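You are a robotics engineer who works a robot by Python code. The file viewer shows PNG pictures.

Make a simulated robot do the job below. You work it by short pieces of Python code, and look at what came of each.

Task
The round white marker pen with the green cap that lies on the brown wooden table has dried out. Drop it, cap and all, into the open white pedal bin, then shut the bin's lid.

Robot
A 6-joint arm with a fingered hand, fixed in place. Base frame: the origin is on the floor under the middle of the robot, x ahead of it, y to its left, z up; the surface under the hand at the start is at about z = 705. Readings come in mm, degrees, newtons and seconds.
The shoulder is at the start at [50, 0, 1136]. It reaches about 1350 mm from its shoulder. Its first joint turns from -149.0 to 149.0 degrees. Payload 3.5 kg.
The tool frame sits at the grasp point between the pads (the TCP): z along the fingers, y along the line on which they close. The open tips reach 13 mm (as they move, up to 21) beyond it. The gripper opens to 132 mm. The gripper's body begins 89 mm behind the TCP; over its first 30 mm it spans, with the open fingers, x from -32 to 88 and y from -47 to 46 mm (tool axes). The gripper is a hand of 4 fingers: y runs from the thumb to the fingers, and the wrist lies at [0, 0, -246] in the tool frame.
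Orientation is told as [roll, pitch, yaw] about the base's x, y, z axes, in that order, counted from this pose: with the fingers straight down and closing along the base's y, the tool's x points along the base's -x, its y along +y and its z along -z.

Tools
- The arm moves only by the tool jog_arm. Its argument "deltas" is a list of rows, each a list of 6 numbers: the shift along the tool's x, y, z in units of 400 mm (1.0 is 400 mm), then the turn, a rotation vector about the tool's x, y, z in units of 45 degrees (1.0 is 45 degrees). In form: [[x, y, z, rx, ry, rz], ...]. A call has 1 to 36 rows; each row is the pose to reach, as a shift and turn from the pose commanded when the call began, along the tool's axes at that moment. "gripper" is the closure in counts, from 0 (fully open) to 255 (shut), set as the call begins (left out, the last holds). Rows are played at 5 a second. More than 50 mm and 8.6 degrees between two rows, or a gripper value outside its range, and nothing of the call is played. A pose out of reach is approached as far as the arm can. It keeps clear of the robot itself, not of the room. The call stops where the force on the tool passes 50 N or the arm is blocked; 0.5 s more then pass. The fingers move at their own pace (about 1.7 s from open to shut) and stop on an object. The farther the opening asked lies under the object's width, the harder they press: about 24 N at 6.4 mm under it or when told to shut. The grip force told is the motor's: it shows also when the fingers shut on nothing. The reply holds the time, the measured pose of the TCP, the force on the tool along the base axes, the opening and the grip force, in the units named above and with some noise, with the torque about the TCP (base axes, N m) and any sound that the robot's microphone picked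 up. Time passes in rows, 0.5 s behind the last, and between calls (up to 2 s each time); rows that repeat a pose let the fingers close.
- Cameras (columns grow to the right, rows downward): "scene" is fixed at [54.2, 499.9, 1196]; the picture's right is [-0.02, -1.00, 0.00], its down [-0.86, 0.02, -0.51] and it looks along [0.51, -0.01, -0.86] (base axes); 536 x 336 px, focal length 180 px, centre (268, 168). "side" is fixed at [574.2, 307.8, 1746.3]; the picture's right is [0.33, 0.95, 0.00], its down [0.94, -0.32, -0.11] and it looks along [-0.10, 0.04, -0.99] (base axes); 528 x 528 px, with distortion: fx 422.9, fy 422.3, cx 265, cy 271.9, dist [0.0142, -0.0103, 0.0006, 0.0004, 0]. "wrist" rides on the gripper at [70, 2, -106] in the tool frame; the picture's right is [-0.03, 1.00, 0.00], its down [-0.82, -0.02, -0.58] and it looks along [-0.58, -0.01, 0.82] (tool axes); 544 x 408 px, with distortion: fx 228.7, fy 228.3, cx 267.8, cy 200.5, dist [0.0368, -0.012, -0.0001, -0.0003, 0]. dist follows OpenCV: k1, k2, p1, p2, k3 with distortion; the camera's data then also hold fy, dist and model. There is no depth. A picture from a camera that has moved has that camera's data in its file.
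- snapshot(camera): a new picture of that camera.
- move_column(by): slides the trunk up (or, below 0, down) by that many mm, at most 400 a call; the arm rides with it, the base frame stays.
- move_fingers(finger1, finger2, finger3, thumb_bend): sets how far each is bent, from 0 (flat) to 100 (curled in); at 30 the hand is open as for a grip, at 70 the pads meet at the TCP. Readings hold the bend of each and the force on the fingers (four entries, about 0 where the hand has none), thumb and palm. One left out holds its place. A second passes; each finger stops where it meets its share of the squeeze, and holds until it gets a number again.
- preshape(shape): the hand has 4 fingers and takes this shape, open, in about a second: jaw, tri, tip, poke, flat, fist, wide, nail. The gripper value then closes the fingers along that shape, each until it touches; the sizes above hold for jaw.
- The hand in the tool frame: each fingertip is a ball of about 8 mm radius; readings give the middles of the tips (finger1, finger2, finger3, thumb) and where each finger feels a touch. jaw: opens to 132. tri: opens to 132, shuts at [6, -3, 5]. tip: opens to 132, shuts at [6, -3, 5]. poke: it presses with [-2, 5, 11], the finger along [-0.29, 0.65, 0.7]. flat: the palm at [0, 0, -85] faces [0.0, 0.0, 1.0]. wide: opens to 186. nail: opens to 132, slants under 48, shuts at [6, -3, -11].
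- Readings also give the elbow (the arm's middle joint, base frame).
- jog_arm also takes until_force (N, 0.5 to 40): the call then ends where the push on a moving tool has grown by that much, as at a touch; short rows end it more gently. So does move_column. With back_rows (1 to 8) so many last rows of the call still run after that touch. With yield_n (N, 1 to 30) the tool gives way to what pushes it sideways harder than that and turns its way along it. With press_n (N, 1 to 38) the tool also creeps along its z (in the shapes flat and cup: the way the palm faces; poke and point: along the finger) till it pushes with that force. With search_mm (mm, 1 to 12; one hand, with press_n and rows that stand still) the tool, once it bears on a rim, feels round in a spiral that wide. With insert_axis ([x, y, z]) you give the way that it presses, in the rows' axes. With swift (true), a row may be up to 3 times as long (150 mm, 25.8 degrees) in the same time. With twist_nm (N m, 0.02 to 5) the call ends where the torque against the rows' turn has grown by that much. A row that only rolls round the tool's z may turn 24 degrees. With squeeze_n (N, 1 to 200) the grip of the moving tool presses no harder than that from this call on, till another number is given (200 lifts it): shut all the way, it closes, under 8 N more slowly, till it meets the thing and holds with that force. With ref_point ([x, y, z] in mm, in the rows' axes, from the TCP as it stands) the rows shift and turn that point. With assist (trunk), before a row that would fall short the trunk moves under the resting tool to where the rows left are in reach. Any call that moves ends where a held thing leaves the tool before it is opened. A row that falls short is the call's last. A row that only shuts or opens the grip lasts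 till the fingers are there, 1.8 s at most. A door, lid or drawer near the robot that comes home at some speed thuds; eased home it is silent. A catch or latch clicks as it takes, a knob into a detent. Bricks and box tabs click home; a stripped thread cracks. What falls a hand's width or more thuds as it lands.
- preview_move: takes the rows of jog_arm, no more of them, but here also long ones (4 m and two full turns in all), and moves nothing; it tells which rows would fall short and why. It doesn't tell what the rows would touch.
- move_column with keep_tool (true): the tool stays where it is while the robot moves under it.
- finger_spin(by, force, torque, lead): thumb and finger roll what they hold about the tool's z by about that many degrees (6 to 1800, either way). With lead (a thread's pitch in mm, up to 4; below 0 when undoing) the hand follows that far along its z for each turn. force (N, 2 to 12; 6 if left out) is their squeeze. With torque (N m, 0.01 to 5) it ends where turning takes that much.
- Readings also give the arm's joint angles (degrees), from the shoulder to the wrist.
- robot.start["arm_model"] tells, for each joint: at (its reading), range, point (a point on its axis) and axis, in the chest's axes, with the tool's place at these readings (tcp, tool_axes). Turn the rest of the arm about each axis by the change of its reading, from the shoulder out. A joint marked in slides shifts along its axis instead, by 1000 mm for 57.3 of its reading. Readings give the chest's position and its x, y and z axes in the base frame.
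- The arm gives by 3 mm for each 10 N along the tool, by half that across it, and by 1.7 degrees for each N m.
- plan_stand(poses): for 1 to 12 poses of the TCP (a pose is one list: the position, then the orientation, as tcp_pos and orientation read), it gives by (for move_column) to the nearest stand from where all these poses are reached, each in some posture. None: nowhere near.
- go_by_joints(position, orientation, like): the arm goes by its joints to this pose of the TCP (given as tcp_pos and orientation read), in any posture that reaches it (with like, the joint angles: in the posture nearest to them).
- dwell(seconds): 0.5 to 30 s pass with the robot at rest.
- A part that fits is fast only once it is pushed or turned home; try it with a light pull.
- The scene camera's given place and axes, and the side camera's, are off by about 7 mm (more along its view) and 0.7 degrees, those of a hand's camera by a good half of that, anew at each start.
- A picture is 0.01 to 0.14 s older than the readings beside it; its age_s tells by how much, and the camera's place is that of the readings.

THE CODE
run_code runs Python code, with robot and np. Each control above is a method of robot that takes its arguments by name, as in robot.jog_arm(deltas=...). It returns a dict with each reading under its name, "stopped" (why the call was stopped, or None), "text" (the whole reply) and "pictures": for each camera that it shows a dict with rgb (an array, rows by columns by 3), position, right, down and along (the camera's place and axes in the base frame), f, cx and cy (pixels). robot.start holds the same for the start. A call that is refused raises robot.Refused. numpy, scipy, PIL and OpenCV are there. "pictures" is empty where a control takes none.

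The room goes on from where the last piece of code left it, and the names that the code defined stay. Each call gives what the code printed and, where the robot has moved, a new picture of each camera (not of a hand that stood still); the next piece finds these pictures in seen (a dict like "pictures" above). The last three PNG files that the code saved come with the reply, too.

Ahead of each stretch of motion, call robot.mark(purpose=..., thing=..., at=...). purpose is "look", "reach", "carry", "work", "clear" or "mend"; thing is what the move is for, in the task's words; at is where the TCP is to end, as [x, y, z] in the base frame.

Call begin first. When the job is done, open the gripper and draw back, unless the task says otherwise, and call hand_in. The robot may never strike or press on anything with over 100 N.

Request:
begin()

```text
The code runs in /workdir/runs/start0.
time_s: 0.0
tcp_pos: [589.8, 476.7, 888.2]
orientation: [0.0, 0.1, 0.0]
ft_force: [0.0, 1.3, -0.3]
wrist_torque: [-0.02, -0.01, -0.01]
finger_gap: 132.0
grip_force: 0.0
shape: jaw
bend: [30.0, 30.0, 30.0, 30.0]
finger forces: [0.0, 0.0, 0.0, 0.0, 0.0, 0.0]
fingertips: [[18.3, 74.1, 5.0], [-18.1, 74.4, 4.8], [-18.0, -73.8, 4.8], [18.2, -74.5, 4.7]]
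joint angles: [-41.5, 0.0, 6.9, 6.9, 0.0, -90.0, -48.5]
elbow: [514.7, 415.4, 1136.7]
trunk travel left (down, up): [-801.0, 169.0]
chest position: [0.6, 0.3, 1135.1]
chest axes: [[1.0, 0.0, -0.0001], [0.0, 1.0, -0.0001], [0.0001, 0.0001, 1.0]]
at 0 s; pictures: scene, wrist, side
```

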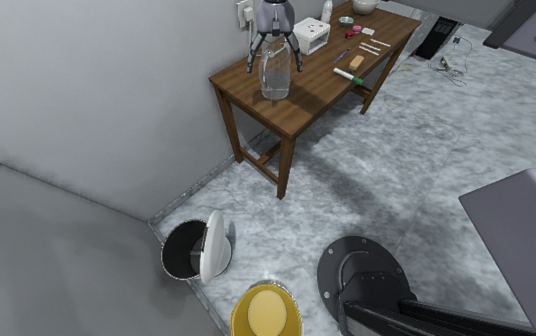

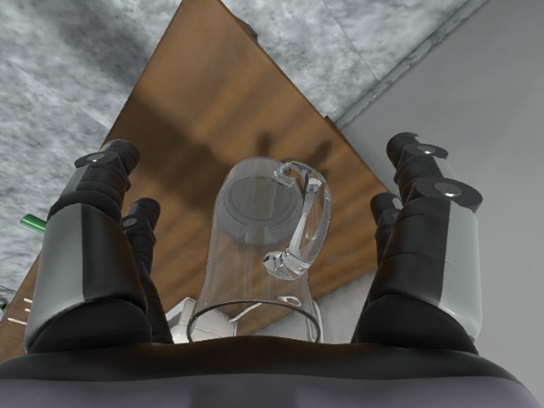

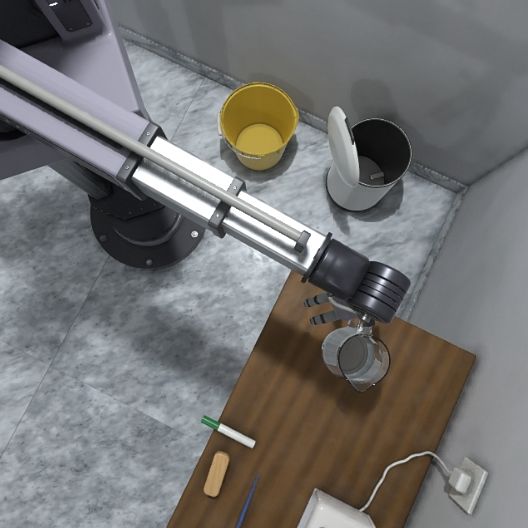

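```python
import numpy as np, cv2, json
from PIL import Image
s=robot.start
for k,v in s.items():
    if k not in('pictures','text'): print(k,v)
for k,p in s['pictures'].items():
    print(k,{a:b for a,b in p.items() if a!='rgb'})
def up(img,box,sc,name):
    x0,y0,x1,y1=box
    im=Image.fromarray(img[y0:y1,x0:x1]).resize(((x1-x0)*sc,(y1-y0)*sc),Image.BICUBIC); im.save(name)
P=s['pictures']
up(P['scene']['rgb'],(0,0,536,336),3,'a.png')
up(P['side']['rgb'],(0,0,528,528),3,'b.png')
up(P['wrist']['rgb'],(0,0,544,408),2,'c.png')
```

```text
stopped None
time_s 0.0
tcp_pos [589.8, 476.7, 888.2]
orientation [0.0, 0.1, 0.0]
ft_force [0.0, 1.3, -0.3]
wrist_torque [-0.02, -0.01, -0.01]
finger_gap 132.0
grip_force 0.0
shape jaw
bend [30.0, 30.0, 30.0, 30.0]
finger forces [0.0, 0.0, 0.0, 0.0, 0.0, 0.0]
fingertips [[18.3, 74.1, 5.0], [-18.1, 74.4, 4.8], [-18.0, -73.8, 4.8], [18.2, -74.5, 4.7]]
joint angles [-41.5, 0.0, 6.9, 6.9, 0.0, -90.0, -48.5]
elbow [514.7, 415.4, 1136.7]
trunk travel left (down, up) [-801.0, 169.0]
chest position [0.6, 0.3, 1135.1]
chest axes [[1.0, 0.0, -0.0001], [0.0, 1.0, -0.0001], [0.0001, 0.0001, 1.0]]
arm_model {'at': [-41.48, 0.0, 6.88, 6.88, -0.01, -89.99, -48.52], 'range': [[-147.0, 147.0], [0.0, 0.0], [0.0, 18.0], [0.0, 18.0], [-164.0, 164.0], [-115.0, 115.0], [-172.0, 172.0]], 'point': [[49.9, -0.1, -110.0], [49.9, -0.1, 0.0], [409.6, 317.9, 0.1], [514.6, 410.8, 0.1], [514.6, 410.8, 0.1], [589.5, 477.0, 0.1], [589.6, 477.0, -64.9]], 'axis': [[0.0001, 0.0001, -1.0], [0.0, 0.0, 0.0], [0.7492, 0.6623, 0.0001], [0.7492, 0.6623, 0.0001], [0.7492, 0.6623, 0.0001], [0.6623, -0.7492, 0.0001], [0.0004, 0.0001, -1.0]], 'slides': [False, False, True, True, False, False, False], 'tcp': [589.6, 477.0, -246.2], 'tool_axes': [[-1.0, 0.0001, -0.0004], [0.0001, 1.0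, 0.0001], [0.0004, 0.0001, -1.0]]}
scene {'position': array([  54.2,  499.9, 1196. ]), 'right': array([-0.0181, -0.9998,  0.    ]), 'down': array([-0.8623,  0.0156, -0.5062]), 'along': array([ 0.5061, -0.0092, -0.8624]), 'f': 179.6, 'cx': 268.0, 'cy': 168.0, 'age_s': 0.038}
wrist {'position': array([520.2, 480.1, 995.6]), 'right': array([2.520e-02, 9.997e-01, 7.000e-04]), 'down': array([ 0.8154, -0.021 ,  0.5785]), 'along': array([ 0.5783, -0.0141, -0.8156]), 'f': 228.7, 'cx': 267.8, 'cy': 200.5, 'fy': 228.3, 'dist': array([ 0.0368, -0.012 , -0.0001, -0.0003,  0.    ]), 'model': 'radial', 'age_s': 0.02}
side {'position': array([ 574.2,  307.8, 1746.3]), 'right': array([0.3254, 0.9456, 0.    ]), 'down': array([ 0.9399, -0.3234, -0.1098]), 'along': array([-0.1039,  0.0357, -0.9939]), 'f': 422.9, 'cx': 265.0, 'cy': 271.9, 'fy': 422.3, 'dist': array([ 0.0142, -0.0103,  0.0006,  0.0004,  0.    ]), 'model': 'radial', 'age_s': 0.042}
at 0 s; pictures: a.png, b.png, c.png
```

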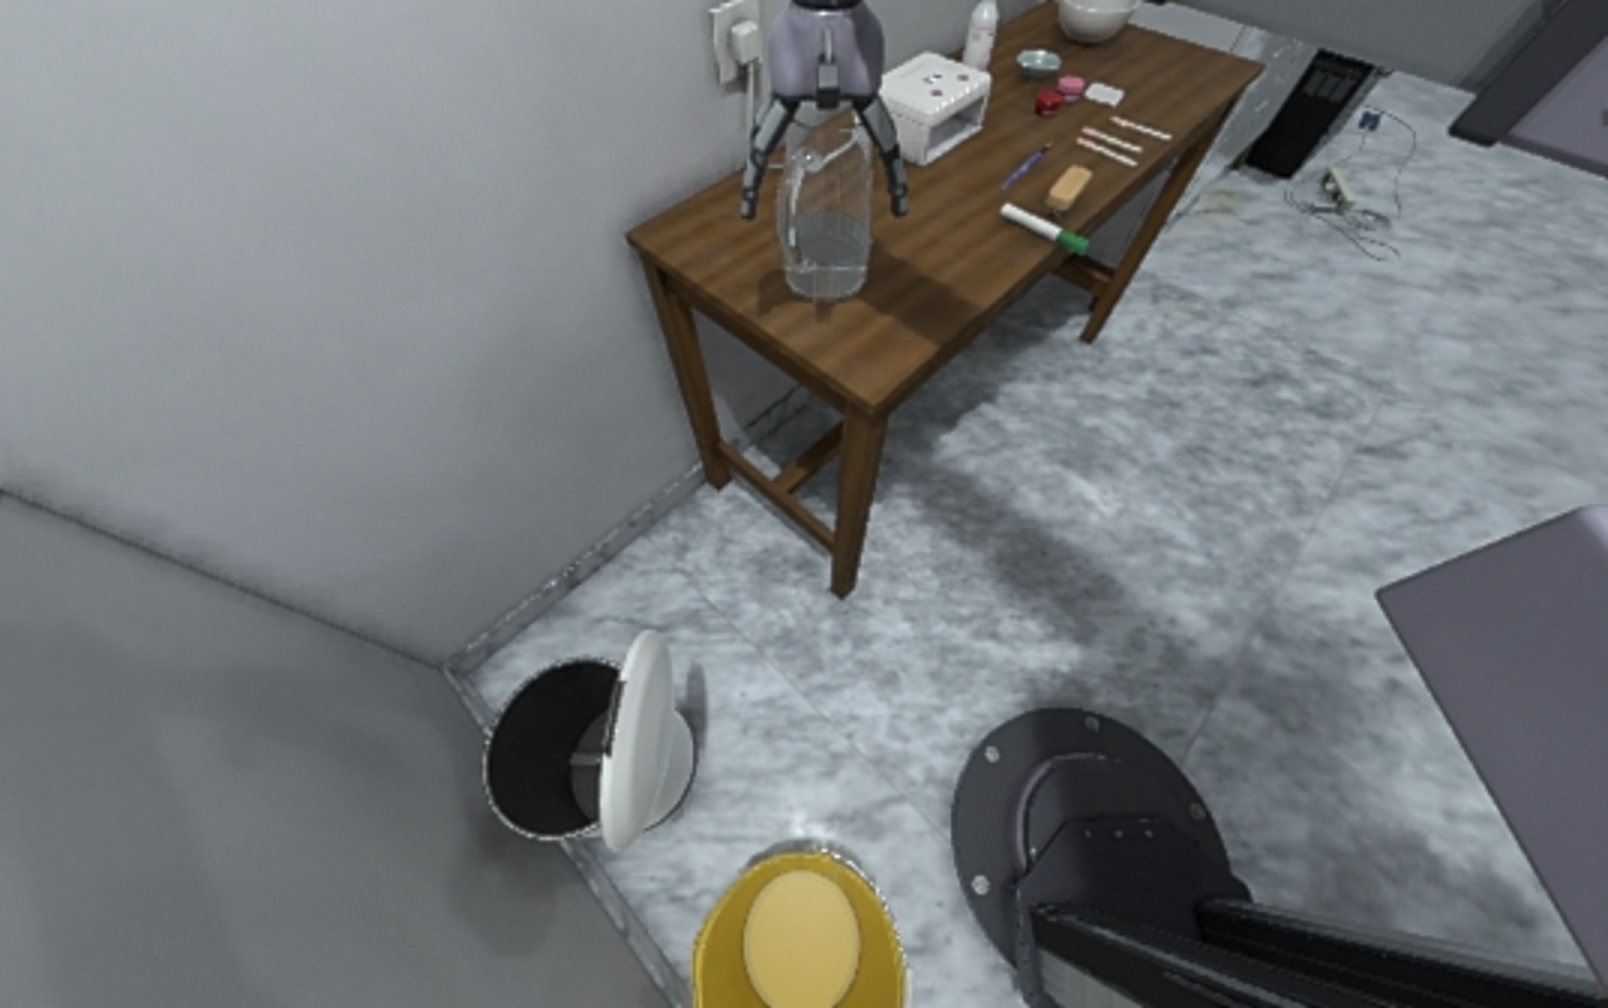

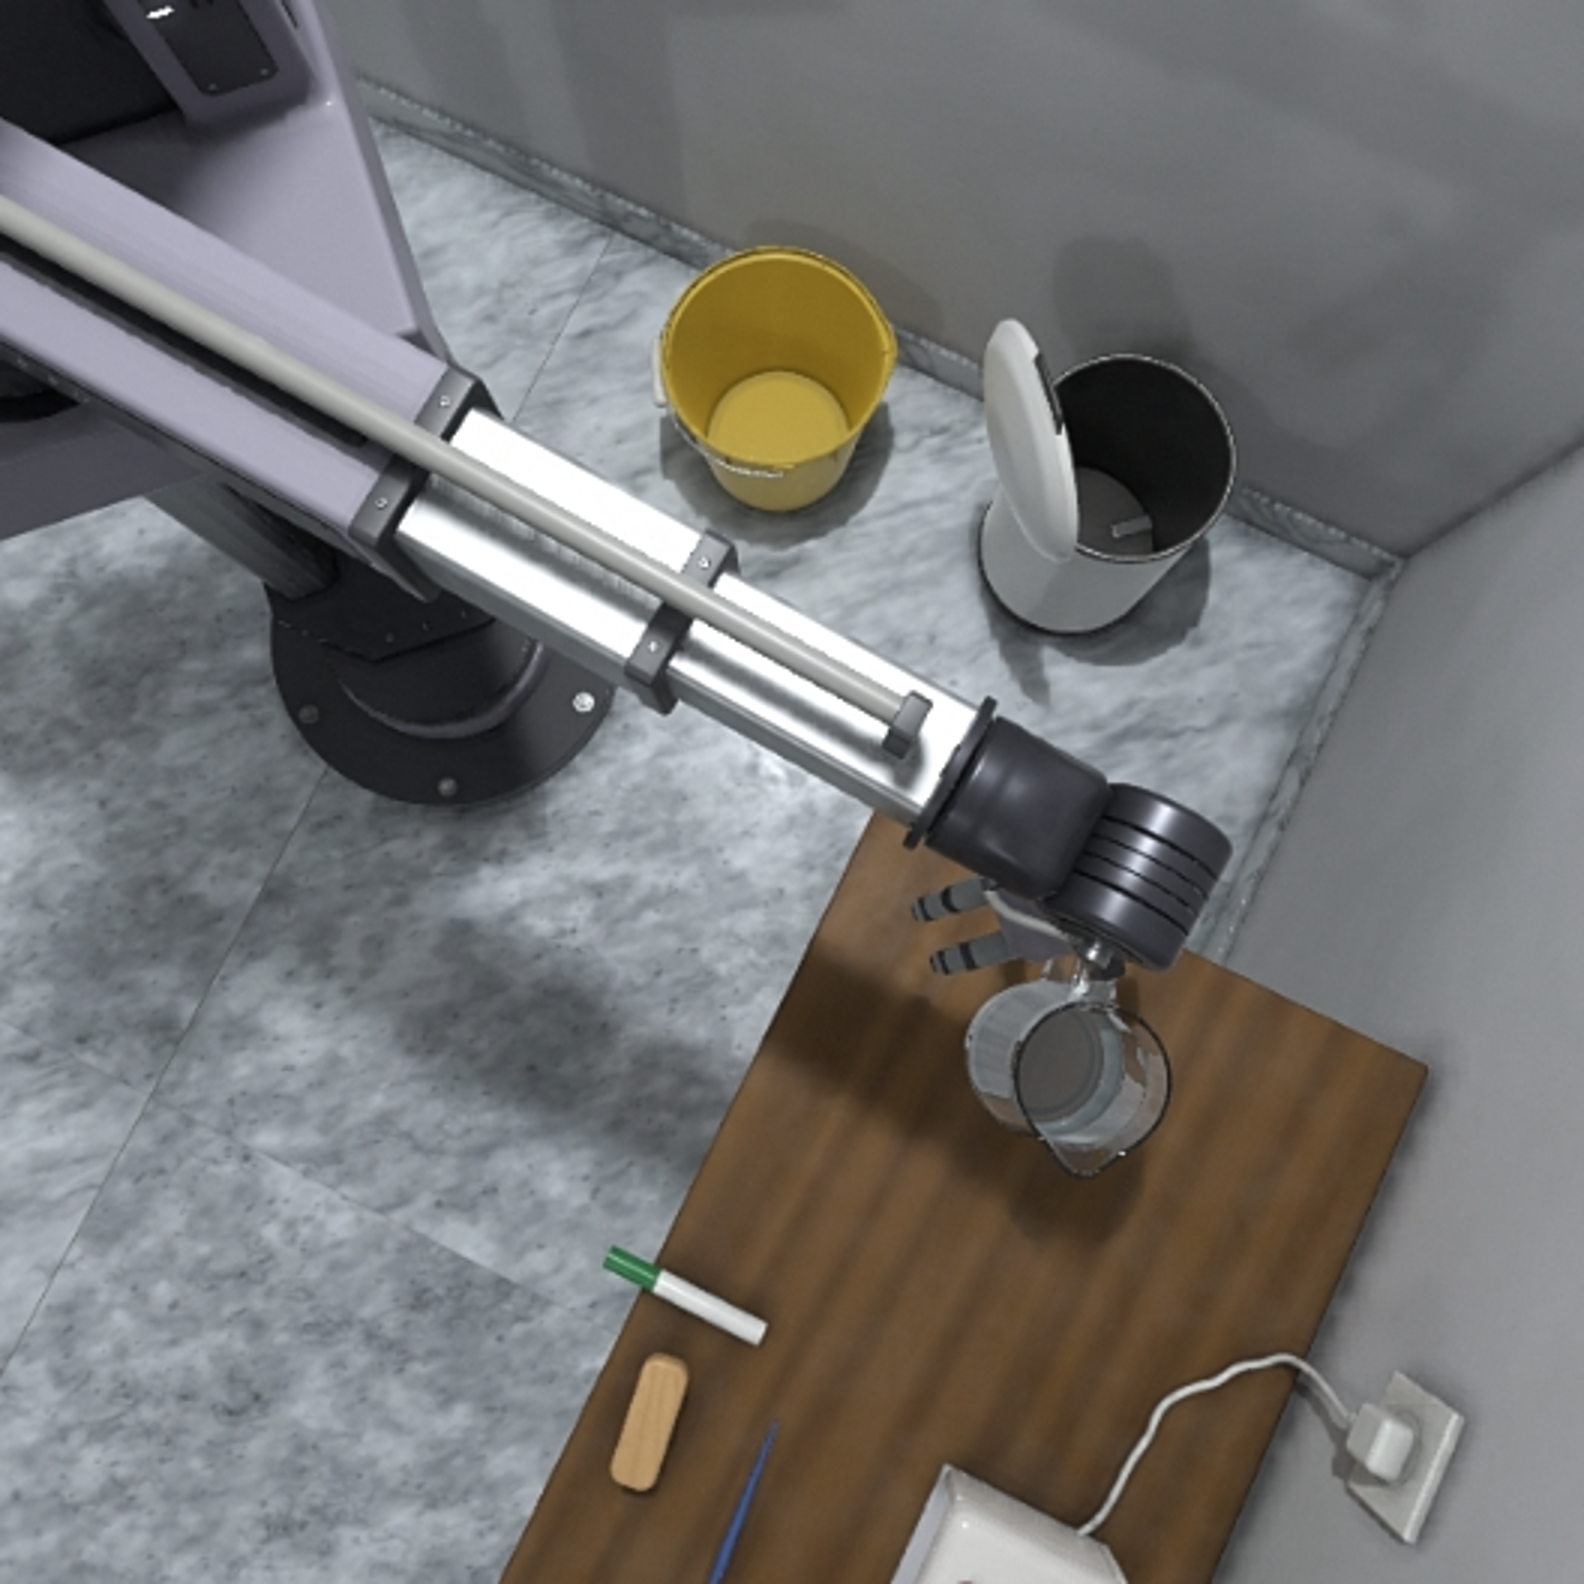

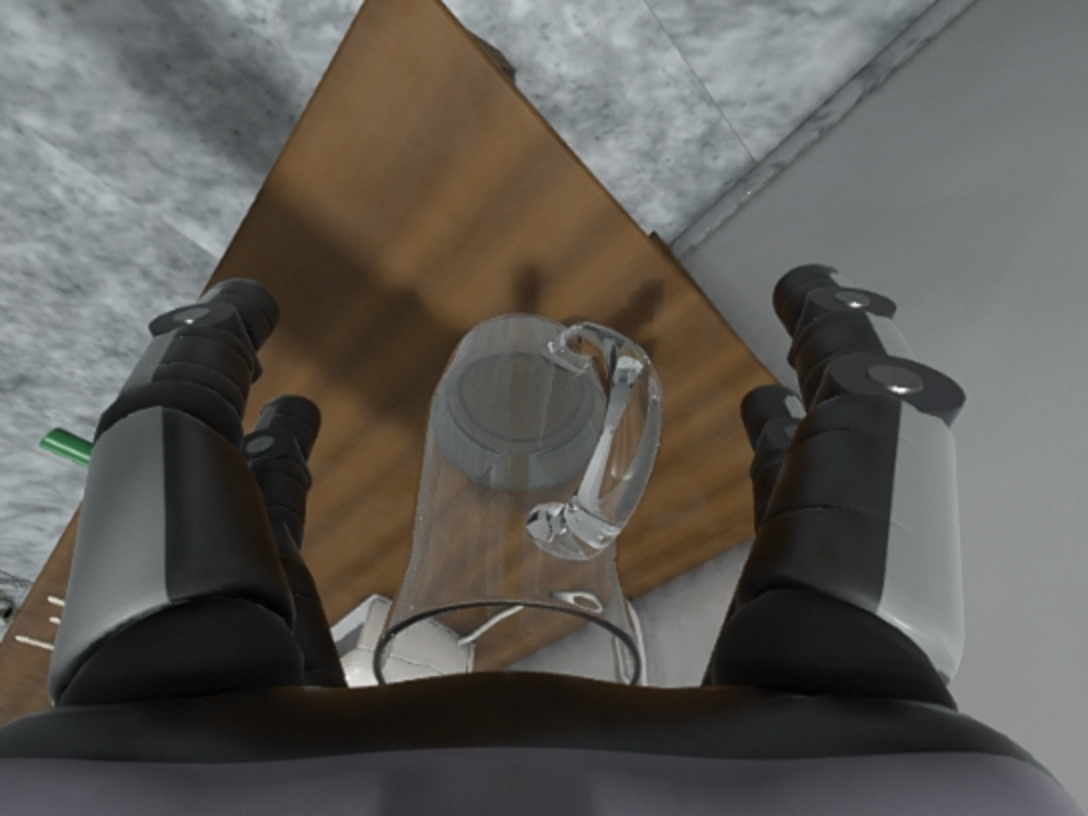

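```python
from scipy.spatial.transform import Rotation as Rot
from scipy.optimize import least_squares
def K(c): return np.array([[c['f'],0,c['cx']],[0,c.get('fy',c['f']),c['cy']],[0,0,1.]])
def ray(c,u,v):
    d=np.array(c.get('dist',np.zeros(5)),float)
    n=cv2.undistortPoints(np.array([[[u,v]]],float),K(c),d)[0,0]
    r=n[0]*np.array(c['right'])+n[1]*np.array(c['down'])+np.array(c['along'])
    return np.array(c['position'],float), r/np.linalg.norm(r)
def onz(c,u,v,z):
    o,r=ray(c,u,v); return o+r*(z-o[2])/r[2]
def proj(c,X):
    X=np.atleast_2d(X).astype(float)-np.array(c['position'])
    M=np.array([c['right'],c['down'],c['along']]); Y=X@M.T
    d=np.array(c.get('dist',np.zeros(5)),float)
    return cv2.projectPoints(Y,np.zeros(3),np.zeros(3),K(c),d)[0][:,0]
def tri(*obs):
    A=np.zeros((3,3));b=np.zeros(3);R=[]
    for c,u,v in obs:
        o,r=ray(c,u,v);M=np.eye(3)-np.outer(r,r);A+=M;b+=M@o;R.append((o,M))
    X=np.linalg.solve(A,b)
    return X.round(1),[round(np.linalg.norm(M@(X-o)),1) for o,M in R]
def zoom(img,box,sc,name,pts=None,grid=10):
    x0,y0,x1,y1=box
    im=np.array(Image.fromarray(img[y0:y1,x0:x1]).resize(((x1-x0)*sc,(y1-y0)*sc),Image.BICUBIC))
    if grid:
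        for x in range((x0//grid+1)*grid,x1,grid):
            X=int((x-x0+.5)*sc); cv2.line(im,(X,0),(X,8),(255,255,0),1); cv2.putText(im,str(x),(X-12,20),0,0.4,(255,255,0),1)
        for y in range((y0//grid+1)*grid,y1,grid):
            Y=int((y-y0+.5)*sc); cv2.line(im,(0,Y),(8,Y),(255,255,0),1); cv2.putText(im,str(y),(10,Y+4),0,0.4,(255,255,0),1)
    if pts is not None:
        for p in pts: cv2.circle(im,(int((p[0]-x0+.5)*sc),int((p[1]-y0+.5)*sc)),2,(255,0,0),-1)
    Image.fromarray(im).save(name)
sc_,sd_,wr_=P['scene'],P['side'],P['wrist']
def q3(x,y): return (x/3-.5+0.0,y/3-.5)
print('cap end',tri((sc_,*q3(1086,246)),(sd_,*q3(607,1258)),(wr_,42/2-.5,438/2-.5)))
print('tail',tri((sc_,*q3(1004,210)),(sd_,*q3(763,1335))))
print('table corner',tri((sc_,*q3(627,235)),(sd_,*q3(1428,1068))))
print('floor corner',tri((sc_,*q3(445,668)),(sd_,*q3(1405,556))))
print('table near corner',onz(sc_,*q3(873,405),705))
for uv in [(873,815),(500,1582),(660,1255)]: print('edge',onz(sd_,*q3(*uv),705))
print('eraser',onz(sd_,*q3(668,1357),725),onz(sd_,*q3(632,1490),725))
print('jug base',onz(sd_,*q3(1035,1055),705), onz(sc_,*q3(827,270),705))
print('jug spout',tri((sc_,*q3(853,112)),(sd_,*q3(1087,1175))))
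zoom(sc_['rgb'],(150,195,250,295),10,'a.png')
zoom(sd_['rgb'],(315,95,425,225),9,'b.png')
zoom(sd_['rgb'],(190,400,270,505),10,'c.png')
```

```text
cap end (array([745.9,  92.1, 720.9]), [np.float64(5.1), np.float64(1.1), np.float64(5.9)])
tail (array([840.6, 188.1, 723.1]), [np.float64(0.4), np.float64(0.4)])
table corner (array([823.7, 758.3, 701.7]), [np.float64(2.7), np.float64(2.7)])
floor corner (array([ 335.4, 1239.9,   87.8]), [np.float64(12.5), np.float64(12.5)])
table near corner [479.15165829 412.07839352 705.        ]
edge [484.16983204 405.54008121 705.        ]
edge [952.35112115 -64.24058939 705.        ]
edge [761.13204733 128.76854485 705.        ]
eraser [831.81605095 114.1871512  725.        ] [915.06545305  57.72791049 725.        ]
jug base [711.05498337 464.42503418 705.        ] [729.85661662 457.08034974 705.        ]
jug spout (array([770.3, 436.9, 886.5]), [np.float64(5.7), np.float64(5.7)])
at 0 s; pictures: a.png, b.png, c.png
```

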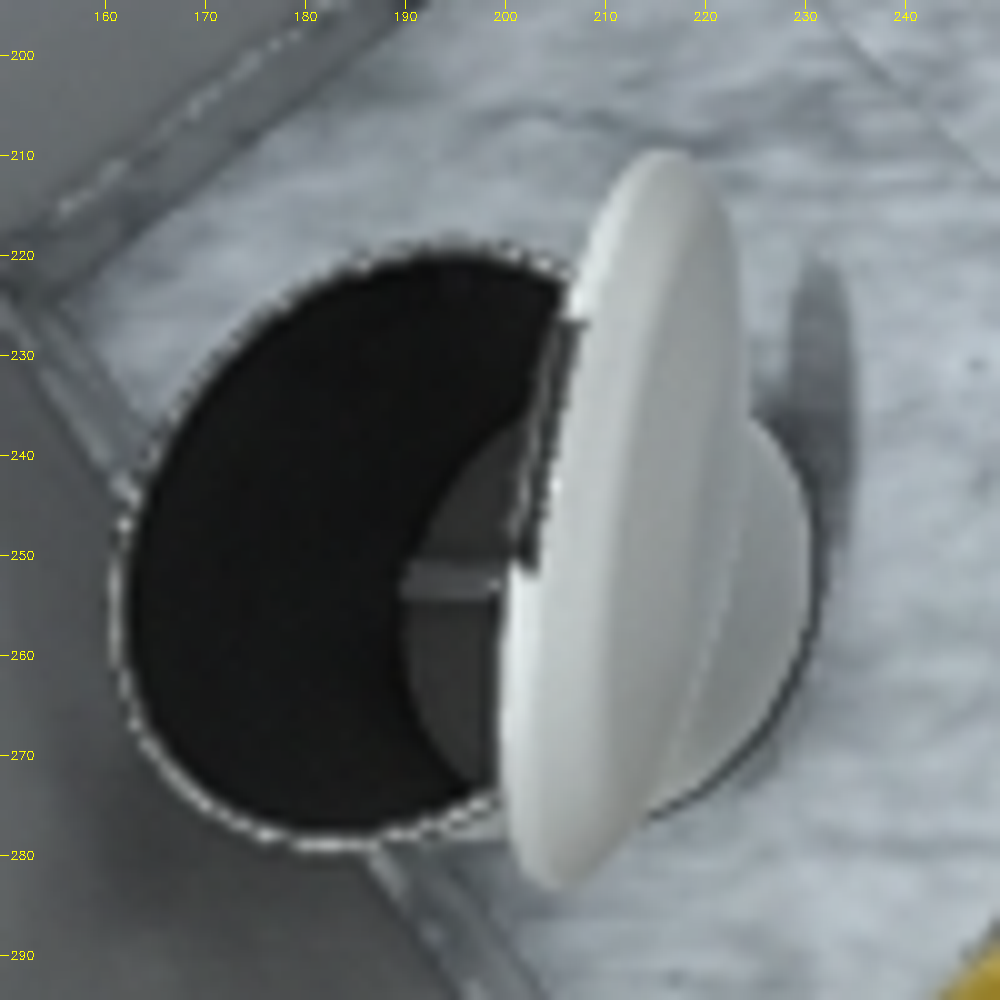

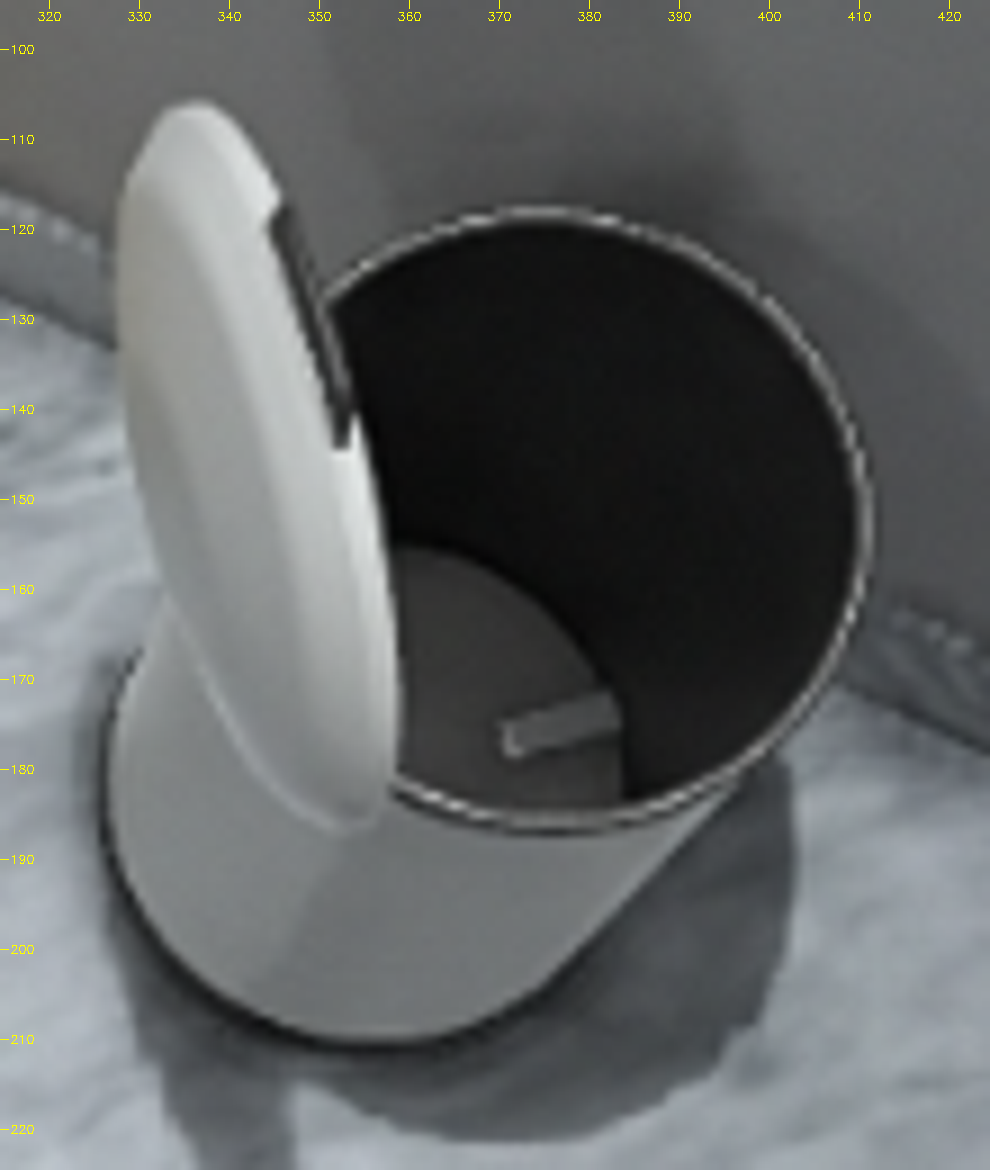

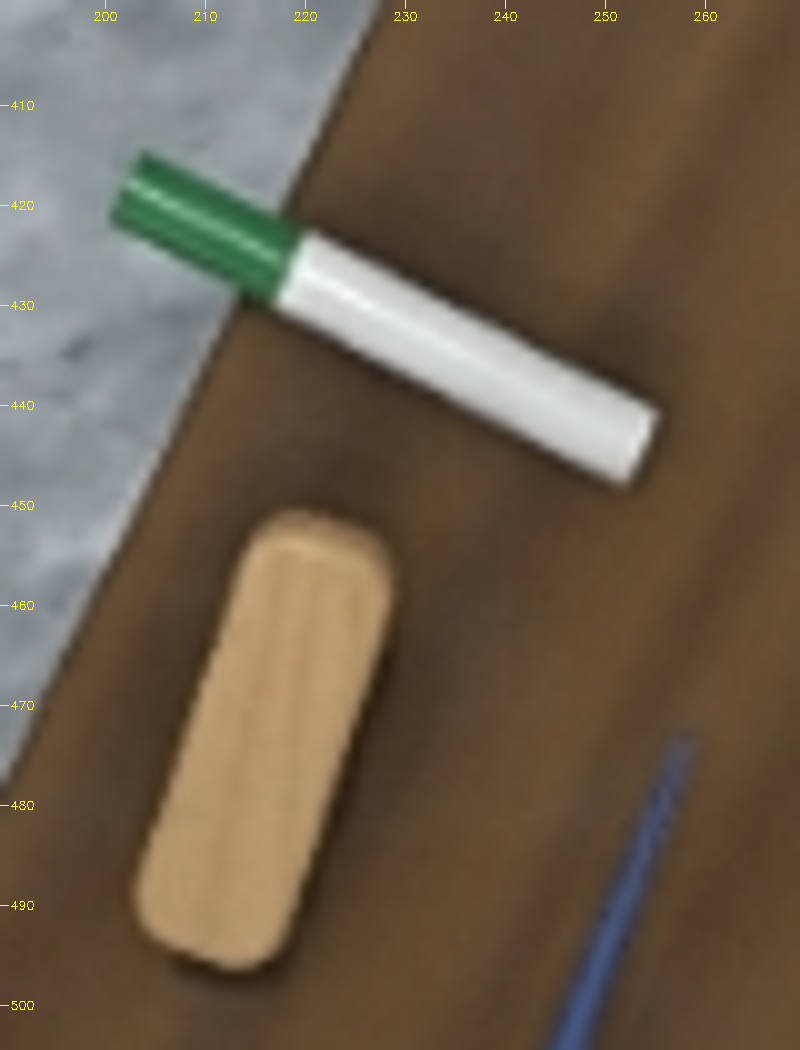

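```python
def zs(x,y): return (150+x/10-.5,195+y/10-.5)
def zd(x,y): return (315+x/9-.5,95+y/9-.5)
rim_s=[zs(*p) for p in [(540,262),(450,246),(370,258),(290,300),(215,365),(150,460),(120,560),(117,640),(140,735),(200,803),(270,836),(335,845),(420,832),(490,803)]]
rim_d=[zd(*p) for p in [(335,287),(400,245),(470,220),(540,212),(620,222),(700,255),(780,315),(840,405),(866,510),(853,610),(800,710),(720,778),(640,812),(560,822),(480,815),(400,790)]]
def res(p):
    out=[]
    for c,L in((sc_,rim_s),(sd_,rim_d)):
        for u,v in L:
            X=onz(c,u,v,p[2]); out.append(np.hypot(X[0]-p[0],X[1]-p[1])-p[3])
    return out
r=least_squares(res,[100,800,400,100]); print('rim',r.x,np.std(r.fun))
def circ(c,L,z):
    Q=np.array([onz(c,u,v,z)[:2] for u,v in L])
    r=least_squares(lambda p:np.hypot(*(Q-p[:2]).T)-p[2],[*Q.mean(0),100]); return r.x.round(1),np.std(r.fun).round(2)
for z in (300,350,400,450): print(z,circ(sc_,rim_s,z),circ(sd_,rim_d,z))
base_d=[zd(*p) for p in [(135,660),(105,730),(100,800),(115,880),(170,970),(250,1025),(350,1051),(450,1038),(530,1000),(590,945)]]
base_s=[zs(*p) for p in [(790,450),(820,520),(826,590),(810,670),(770,740),(710,795),(650,822)]]
print('base',circ(sd_,base_d,5),circ(sc_,base_s,5))
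print('lip a',tri((sc_,*zs(572,322)),(sd_,*zd(342,445))))
print('lip b',tri((sc_,*zs(524,568)),(sd_,*zd(278,212))))
# walls
for uv in [(1405,556),(1240,490),(900,330),(360,78)]: print('wall1',onz(sd_,*q3(*uv),80))
for uv in [(1405,560),(1232,955)]: print('wall2',onz(sd_,*q3(*uv),80))
print('bucket', onz(sd_,*q3(778,440),5),onz(sc_,*q3(801,942),5))
print('robot base',circ(sd_,[q3(*p) for p in [(272,650),(300,735),(380,795),(460,805),(550,770),(608,695)]],15),circ(sc_,[q3(*p) for p in [(1060,708),(985,742),(952,820),(975,915),(1160,748),(1225,860)]],15))
```

```text
rim [159.289906   844.43906822 350.30592024 119.81216841] 3.88555663380443
300 (array([166.3, 858.2, 126.6]), np.float64(0.64)) (array([144.3, 869.1, 125.1]), np.float64(0.51))
350 (array([160.1, 838.2, 119.5]), np.float64(0.61)) (array([159.2, 849.7, 120.8]), np.float64(0.5))
400 (array([153.8, 818.2, 112.4]), np.float64(0.57)) (array([174. , 830.3, 116.5]), np.float64(0.48))
450 (array([147.6, 798.2, 105.4]), np.float64(0.53)) (array([188.9, 810.9, 112.1]), np.float64(0.46))
base (array([155.3, 855.6, 125.7]), np.float64(0.84)) (array([160.1, 833.8, 121. ]), np.float64(0.71))
lip a (array([189.3, 699.7, 594.3]), [np.float64(2.3), np.float64(2.3)])
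lip b (array([115.2, 701.4, 605.2]), [np.float64(4.2), np.float64(4.2)])
wall1 [ 331.15104556 1258.51129203   80.        ]
wall1 [ 172.57817509 1082.28731682   80.        ]
wall1 [-193.3411571   722.51242291   80.        ]
wall1 [-791.71219476  127.61449542   80.        ]
wall2 [ 336.31124131 1256.43469501   80.        ]
wall2 [755.60656865 845.38254406  80.        ]
bucket [-129.2492799   521.77054363    5.        ] [-125.81052485  510.93338964    5.        ]
robot base (array([ -9.9,  -7.8, 243. ]), np.float64(0.58)) (array([  2.2, -24.4, 248. ]), np.float64(3.58))
at 0 s; pictures: none, as the robot has not moved
```

```python
R0=np.diag([-1.,1,-1])
def Rof(o): return Rot.from_euler('xyz',o,degrees=True).as_matrix()@R0
def rows_for(p0,Rm0,poses):
    out=[]
    for p,Rm in poses:
        d=Rm0.T@(np.array(p,float)-p0)/400
        rv=Rot.from_matrix(Rm0.T@Rm).as_rotvec(degrees=True)/45
        out.append([float(x) for x in (*d,*rv)])
    return out
cur_p=np.array(s['tcp_pos']);cur_R=Rof(s['orientation'])
for T in ([([590,477,950],Rof([0,0,0]))],[([590,477,950],Rof([0,0,0])),([760,110,830],Rof([0,0,45])),([797,144,720],Rof([0,0,45]))],[([400,600,850],Rof([0,0,0])),([158,845,800],Rof([0,0,0])),([158,845,460],Rof([0,0,0]))]):
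    r=robot.preview_move(deltas=rows_for(cur_p,cur_R,T)); print(r['text']); print('--')
print(robot.plan_stand(poses=[[797,144,720,0,0,45],[158,845,460,0,0,45]])['text'])
print('handle top',tri((wr_,565/2,535/2),(sc_,*q3(808,160))))
print('handle bottom',tri((wr_,565/2,350/2),(sc_,*q3(812,255))))
print('rim',circ(sd_,[q3(*p) for p in [(1014,1070),(1035,1022),(1090,1002),(1145,1022),(1170,1080),(1150,1130),(1030,1120)]],890))
print('housing',onz(sd_,*q3(415,330),1050),onz(sd_,*q3(335,100),1050),onz(sd_,*q3(435,595),1050),onz(sd_,*q3(0,540),1050))
print('housing scene',onz(sc_,*q3(1378,595),1000),onz(sc_,*q3(1590,508),1000),onz(sc_,*q3(1452,130),1080))
zoom(sc_['rgb'],(235,0,315,110),9,'a.png')
```

```text
would fall short: row 1 (row 1: the arm can't take that pose from this posture; short by 62.0 mm and 0.0 degrees; no clear posture reaches the last pose from here; with assist the robot looks for a place from which the rows are in reach)
fingertips at the last pose, as now bent (base frame): [[572.0, 551.0, 946.0], [608.0, 551.0, 946.0], [608.0, 403.0, 946.0], [572.0, 403.0, 946.0]]
--
would fall short: row 1, 2, 3 (row 1: the arm can't take that pose from this posture; short by 62.0 mm and 0.0 degrees; no clear posture reaches the last pose from here; with assist the robot looks for a place from which the rows are in reach)
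fingertips at the last pose, as now bent (base frame): [[732.0, 184.0, 716.0], [758.0, 209.0, 716.0], [862.0, 105.0, 717.0], [837.0, 79.0, 716.0]]
--
would fall short: row 1, 2, 3 (row 1: the arm can't take that pose from this posture; short by 218.0 mm and 0.0 degrees; no clear posture reaches the last pose from here; with assist the robot looks for a place from which the rows are in reach)
fingertips at the last pose, as now bent (base frame): [[141.0, 919.0, 455.0], [177.0, 919.0, 455.0], [177.0, 771.0, 455.0], [141.0, 771.0, 455.0]]
--
by: None
handle top (array([648.3, 486.7, 894.3]), [np.float64(0.2), np.float64(0.2)])
handle bottom (array([627.7, 486.8, 800.4]), [np.float64(5.0), np.float64(5.0)])
rim (array([712.6, 467.3,  50.9]), np.float64(0.84))
housing [ 162.74498111  217.09143124 1050.        ] [  11.95762299  214.59944384 1050.        ] [ 316.09803244  181.47873587 1050.        ] [ 206.12540126  -40.70387158 1050.        ]
housing scene [ 125.35988175  278.54119856 1000.        ] [ 162.0302203   167.88383883 1000.        ] [ 301.24487146  222.26625062 1080.        ]
at 0 s; pictures: scene, wrist, side, a.png
```

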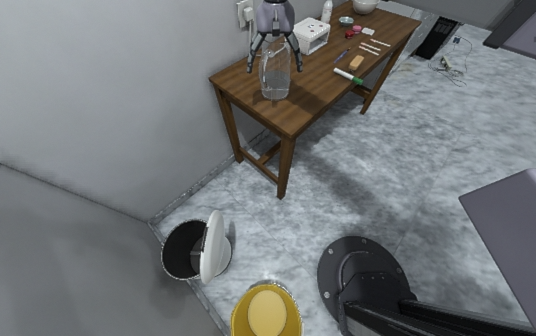

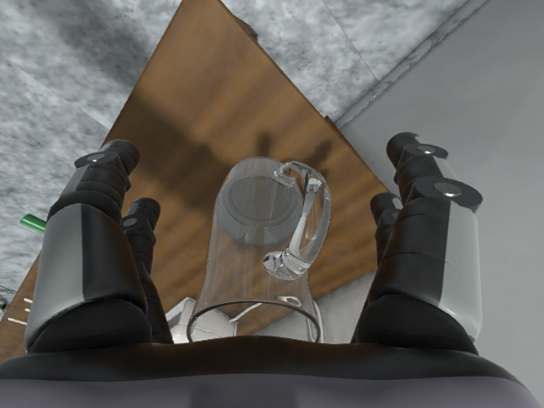

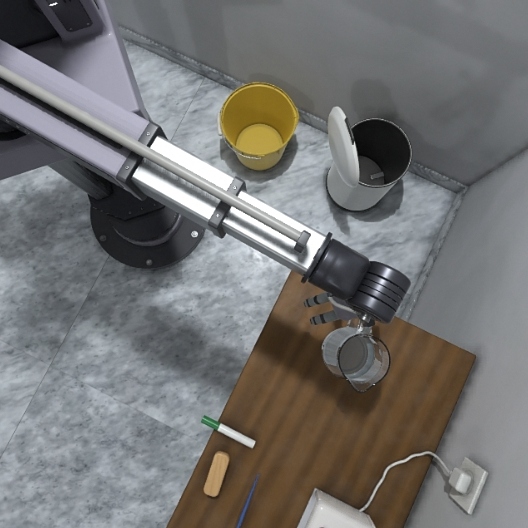

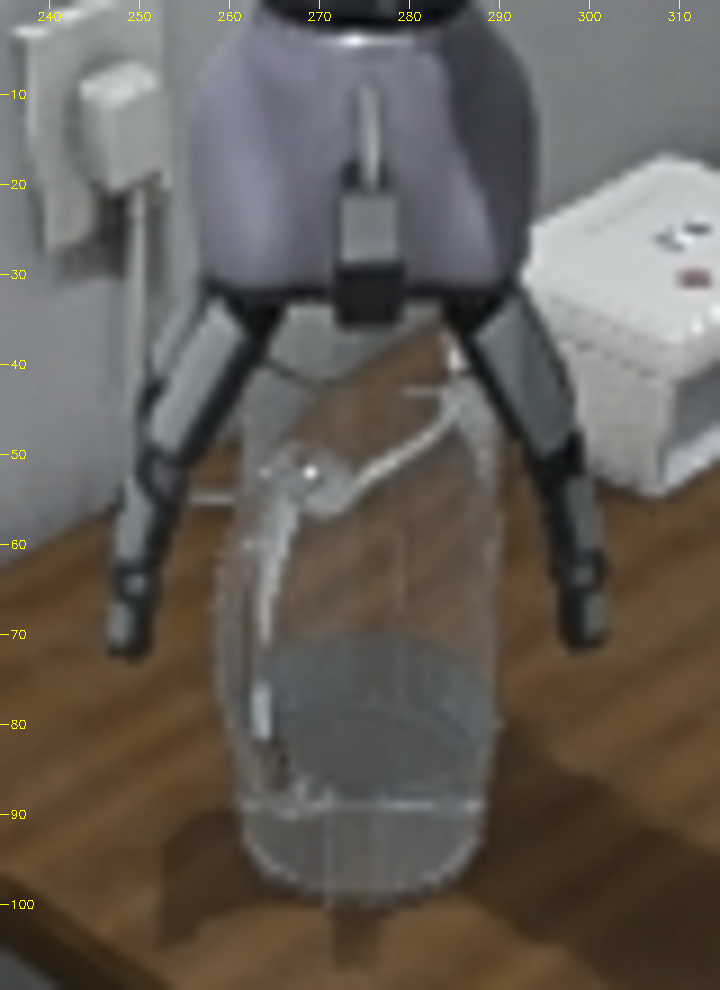

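```python
from scipy.interpolate import CubicSpline
from scipy.spatial.transform import Slerp
def show(r):
    for k in ('stopped','time_s','tcp_pos','orientation','ft_force','wrist_torque','finger_gap','grip_force','finger forces','fingertips','joint angles','trunk travel left (down, up)'):
        print(k,r.get(k))
    for l in r['text'].split('\n'):
        if 'sound' in l.lower() or 'touch' in l.lower() or 'short' in l.lower(): print('>>',l)
def path(pts,o0,o1,step=40,astep=7,ease=True,nmin=3):
    pts=np.array(pts,float)
    d=np.r_[0,np.cumsum(np.linalg.norm(np.diff(pts,axis=0),axis=1))]
    cs=CubicSpline(d,pts,bc_type='natural') if len(pts)>2 else (lambda t: pts[0]+np.outer(t/max(d[-1],1e-9),pts[1]-pts[0]))
    tt=np.linspace(0,d[-1],400);Q=cs(tt);L=np.r_[0,np.cumsum(np.linalg.norm(np.diff(Q,axis=0),axis=1))]
    o0=np.array(o0,float);o1=np.array(o1,float)
    ang=np.linalg.norm(o1-o0)
    a=0.22
    pk=1/(1-a) if ease else 1
    n=int(max(nmin,np.ceil(pk*max(L[-1]/step,ang/astep))))
    u=np.arange(1,n+1)/n
    if ease:
        f=np.where(u<a,pk*u*u/(2*a),np.where(u>1-a,1-pk*(1-u)**2/(2*a),pk*(u-a/2)))
    else: f=u
    out=[]
    for x in f:
        p=np.array([np.interp(x*L[-1],L,Q[:,i]) for i in range(3)])
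        out.append((p,Rof(o0+x*(o1-o0))))
    return out
p0=np.array([589.8,476.8,888.2]);z=p0[2]
T=path([p0,[540,440,z],[535,370,z],[630,245,z],[797,144,z]],[0,0,0],[0,0,45],step=42)
rows=rows_for(p0,Rof([0,0,0]),T)
print(len(rows)); print(np.array([t[0] for t in T]).round())
pv=robot.preview_move(deltas=rows);print(pv['text'])
if 'fall short: row' not in pv['text']:
    robot.mark(purpose='reach',thing='white marker pen with the green cap',at=[797,144,720])
    r=robot.jog_arm(deltas=rows,gripper=175);show(r)
```

```text
15
[[584. 474. 888.]
 [567. 465. 888.]
 [543. 445. 888.]
 [531. 406. 888.]
 [536. 364. 888.]
 [553. 326. 888.]
 [578. 292. 888.]
 [608. 263. 888.]
 [641. 237. 888.]
 [675. 213. 888.]
 [711. 191. 888.]
 [747. 171. 888.]
 [775. 156. 888.]
 [791. 147. 888.]
 [797. 144. 888.]]
every row is in reach
fingertips at the last pose, as now bent (base frame): [[732.0, 184.0, 884.0], [757.0, 209.0, 884.0], [862.0, 105.0, 884.0], [836.0, 79.0, 884.0]]
stopped None
time_s 3.5
tcp_pos [797.6, 143.6, 889.0]
orientation [0.3, 0.1, 44.9]
ft_force [-0.9, 0.5, 0.2]
wrist_torque [-0.03, 0.01, 0.01]
finger_gap 40.5
grip_force 0.0
finger forces [0.1, 0.0, 0.0, 0.1, 0.0, 0.0]
fingertips [[17.4, 27.6, 4.7], [-17.0, 28.4, 5.3], [-17.8, -28.3, 5.2], [18.8, -28.9, 4.8]]
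joint angles [-10.9, 0.0, 8.1, 8.1, 0.2, -90.2, -124.0]
trunk travel left (down, up) [-801.0, 169.0]
at 3 s; pictures: scene, wrist, side
```

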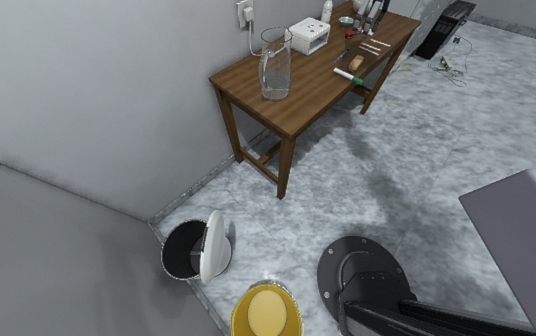

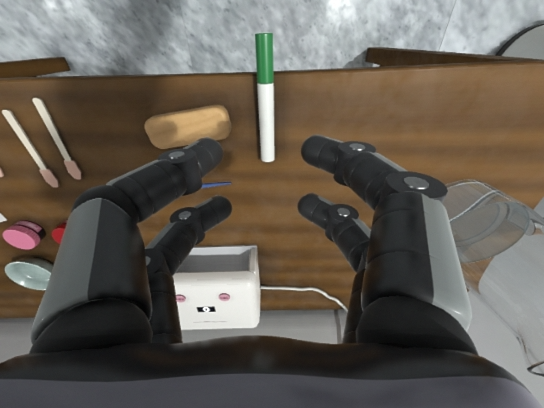

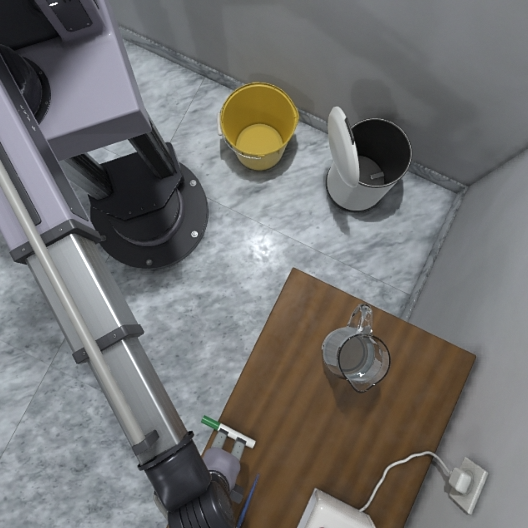

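```python
w1=seen['wrist'];S1=dict(seen)
print({a:b for a,b in w1.items() if a!='rgb'})
zoom(w1['rgb'],(135,20,345,235),5,'a.png')
print(r['text'])
```

```text
{'position': array([746.5,  96.5, 997.4]), 'right': array([-0.6863,  0.7273,  0.0056]), 'down': array([0.5966, 0.5586, 0.5762]), 'along': array([ 0.4159,  0.3989, -0.8172]), 'f': 228.7, 'cx': 267.8, 'cy': 200.5, 'fy': 228.3, 'dist': array([ 0.0368, -0.012 , -0.0001, -0.0003,  0.    ]), 'model': 'radial', 'age_s': 0.027}
time_s: 3.5
tcp_pos: [797.6, 143.6, 889.0]
orientation: [0.3, 0.1, 44.9]
ft_force: [-0.9, 0.5, 0.2]
wrist_torque: [-0.03, 0.01, 0.01]
finger_gap: 40.5
grip_force: 0.0
shape: jaw
bend: [58.0, 58.0, 58.0, 58.0]
finger forces: [0.1, 0.0, 0.0, 0.1, 0.0, 0.0]
fingertips: [[17.4, 27.6, 4.7], [-17.0, 28.4, 5.3], [-17.8, -28.3, 5.2], [18.8, -28.9, 4.8]]
joint angles: [-10.9, 0.0, 8.1, 8.1, 0.2, -90.2, -124.0]
elbow: [701.6, 123.8, 1132.2]
joints allow a turn about the tool's z of: [290.0, -40.0]
trunk travel left (down, up): [-801.0, 169.0]
chest position: [0.6, 0.3, 1135.1]
chest axes: [[1.0, 0.0, 0.0], [0.0, 1.0, -0.0001], [0.0, 0.0001, 1.0]]
at 3 s; pictures: a.png
```

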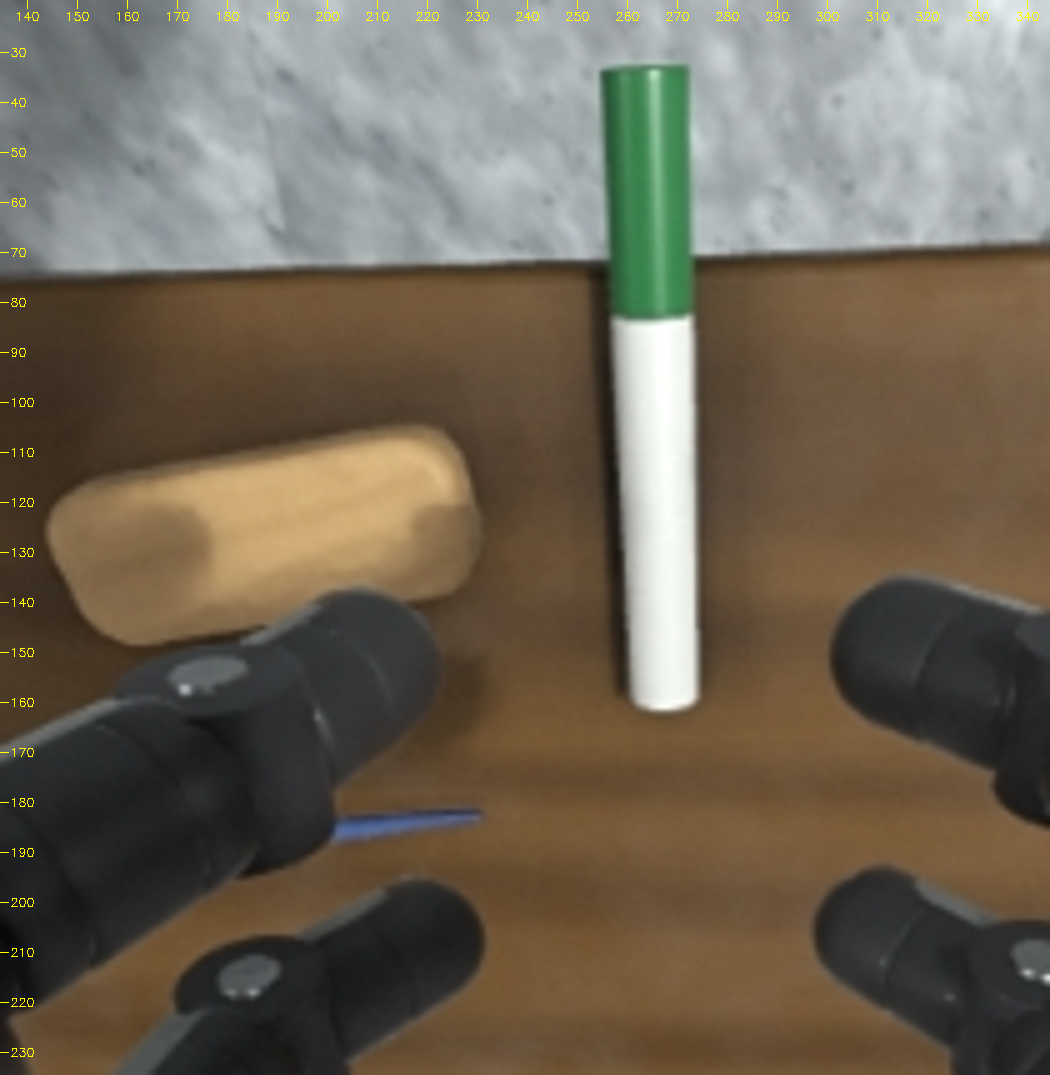

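```python
def zw(x,y): return (135+x/5-.5,20+y/5-.5)
pc=np.array(r['tcp_pos']);Rc=Rof(r['orientation'])
Rn=Rof([0,0,45])
def tl(X): return (Rn.T@(np.array(X)-np.array([797,144,888.2]))).round(1)
for n,uv,z in [('capend',(645,68),715),('joint',(652,318),722),('tail',(664,705),720),('blk end',(482,535),715),('blk end top',(450,500),730),('blk c1',(440,428),720),('blk c2',(460,590),720),('edge',(500,265),705),('edge',(900,250),705)]:
    X=onz(w1,*zw(*uv),z);print(n,X.round(1),tl(X))
print('width',np.linalg.norm(onz(w1,*zw(611,318),715)-onz(w1,*zw(694,316),715)))
tips=np.array(r['fingertips'])@Rc.T+pc
pp=proj(w1,tips);print(pp)
print('tail tri',tri((w1,*zw(664,705)),(sd_,253.3,443.8),(sc_,*q3(1004,210))))
print('cap tri',tri((w1,*zw(645,68)),(sd_,202,417.8),(sc_,*q3(1086,246))))
print('blue tip',tri((w1,*zw(482,816)),(sd_,258.2,472.5),(sc_,*q3(1003,188))))
print('blk',tri((w1,*zw(270,525)),(sd_,215.5,474.5),(sc_,*q3(1071,184))))
zoom(w1['rgb'],(135,100,405,300),4,'a.png',pts=pp)
zoom(seen['scene']['rgb'],(325,0,405,95),10,'b.png',pts=proj(seen['scene'],tips))
zoom(seen['side']['rgb'],(190,400,270,505),10,'c.png',pts=proj(seen['side'],tips))
```

```text
capend [746.   92.5 715. ] [ 72.5  -0.4 173.2]
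joint [776.3 122.6 722. ] [ 29.8  -0.6 166.2]
tail [841.1 187.  720. ] [-61.6  -0.7 168.2]
blk end [840.3 125.2 715. ] [-17.3 -44.  173.2]
blk end top [834.1 113.5 730. ] [ -4.7 -47.8 158.2]
blk c1 [826.1 102.9 720. ] [  8.5 -49.7 168.2]
blk c2 [853.1 129.  720. ] [-29.1 -50.3 168.2]
edge [793.8  92.5 705. ] [ 38.7 -34.1 183.2]
edge [730.9 155.1 705. ] [ 38.9  54.6 183.2]
width 18.285374037922395
[[316.09709771 156.96878551]
 [311.92544615 207.73818593]
 [221.1636667  210.83446805]
 [209.85368335 157.10157071]]
tail tri (array([839.9, 187.2, 722.7]), [np.float64(1.1), np.float64(1.0), np.float64(0.9)])
cap tri (array([745. ,  93.2, 727. ]), [np.float64(1.2), np.float64(1.4), np.float64(0.4)])
blue tip (array([903.4, 175.5, 719. ]), [np.float64(2.5), np.float64(2.1), np.float64(1.4)])
blk (array([864.9,  88.6, 745.5]), [np.float64(4.6), np.float64(3.1), np.float64(1.8)])
at 3 s; pictures: a.png, b.png, c.png
```

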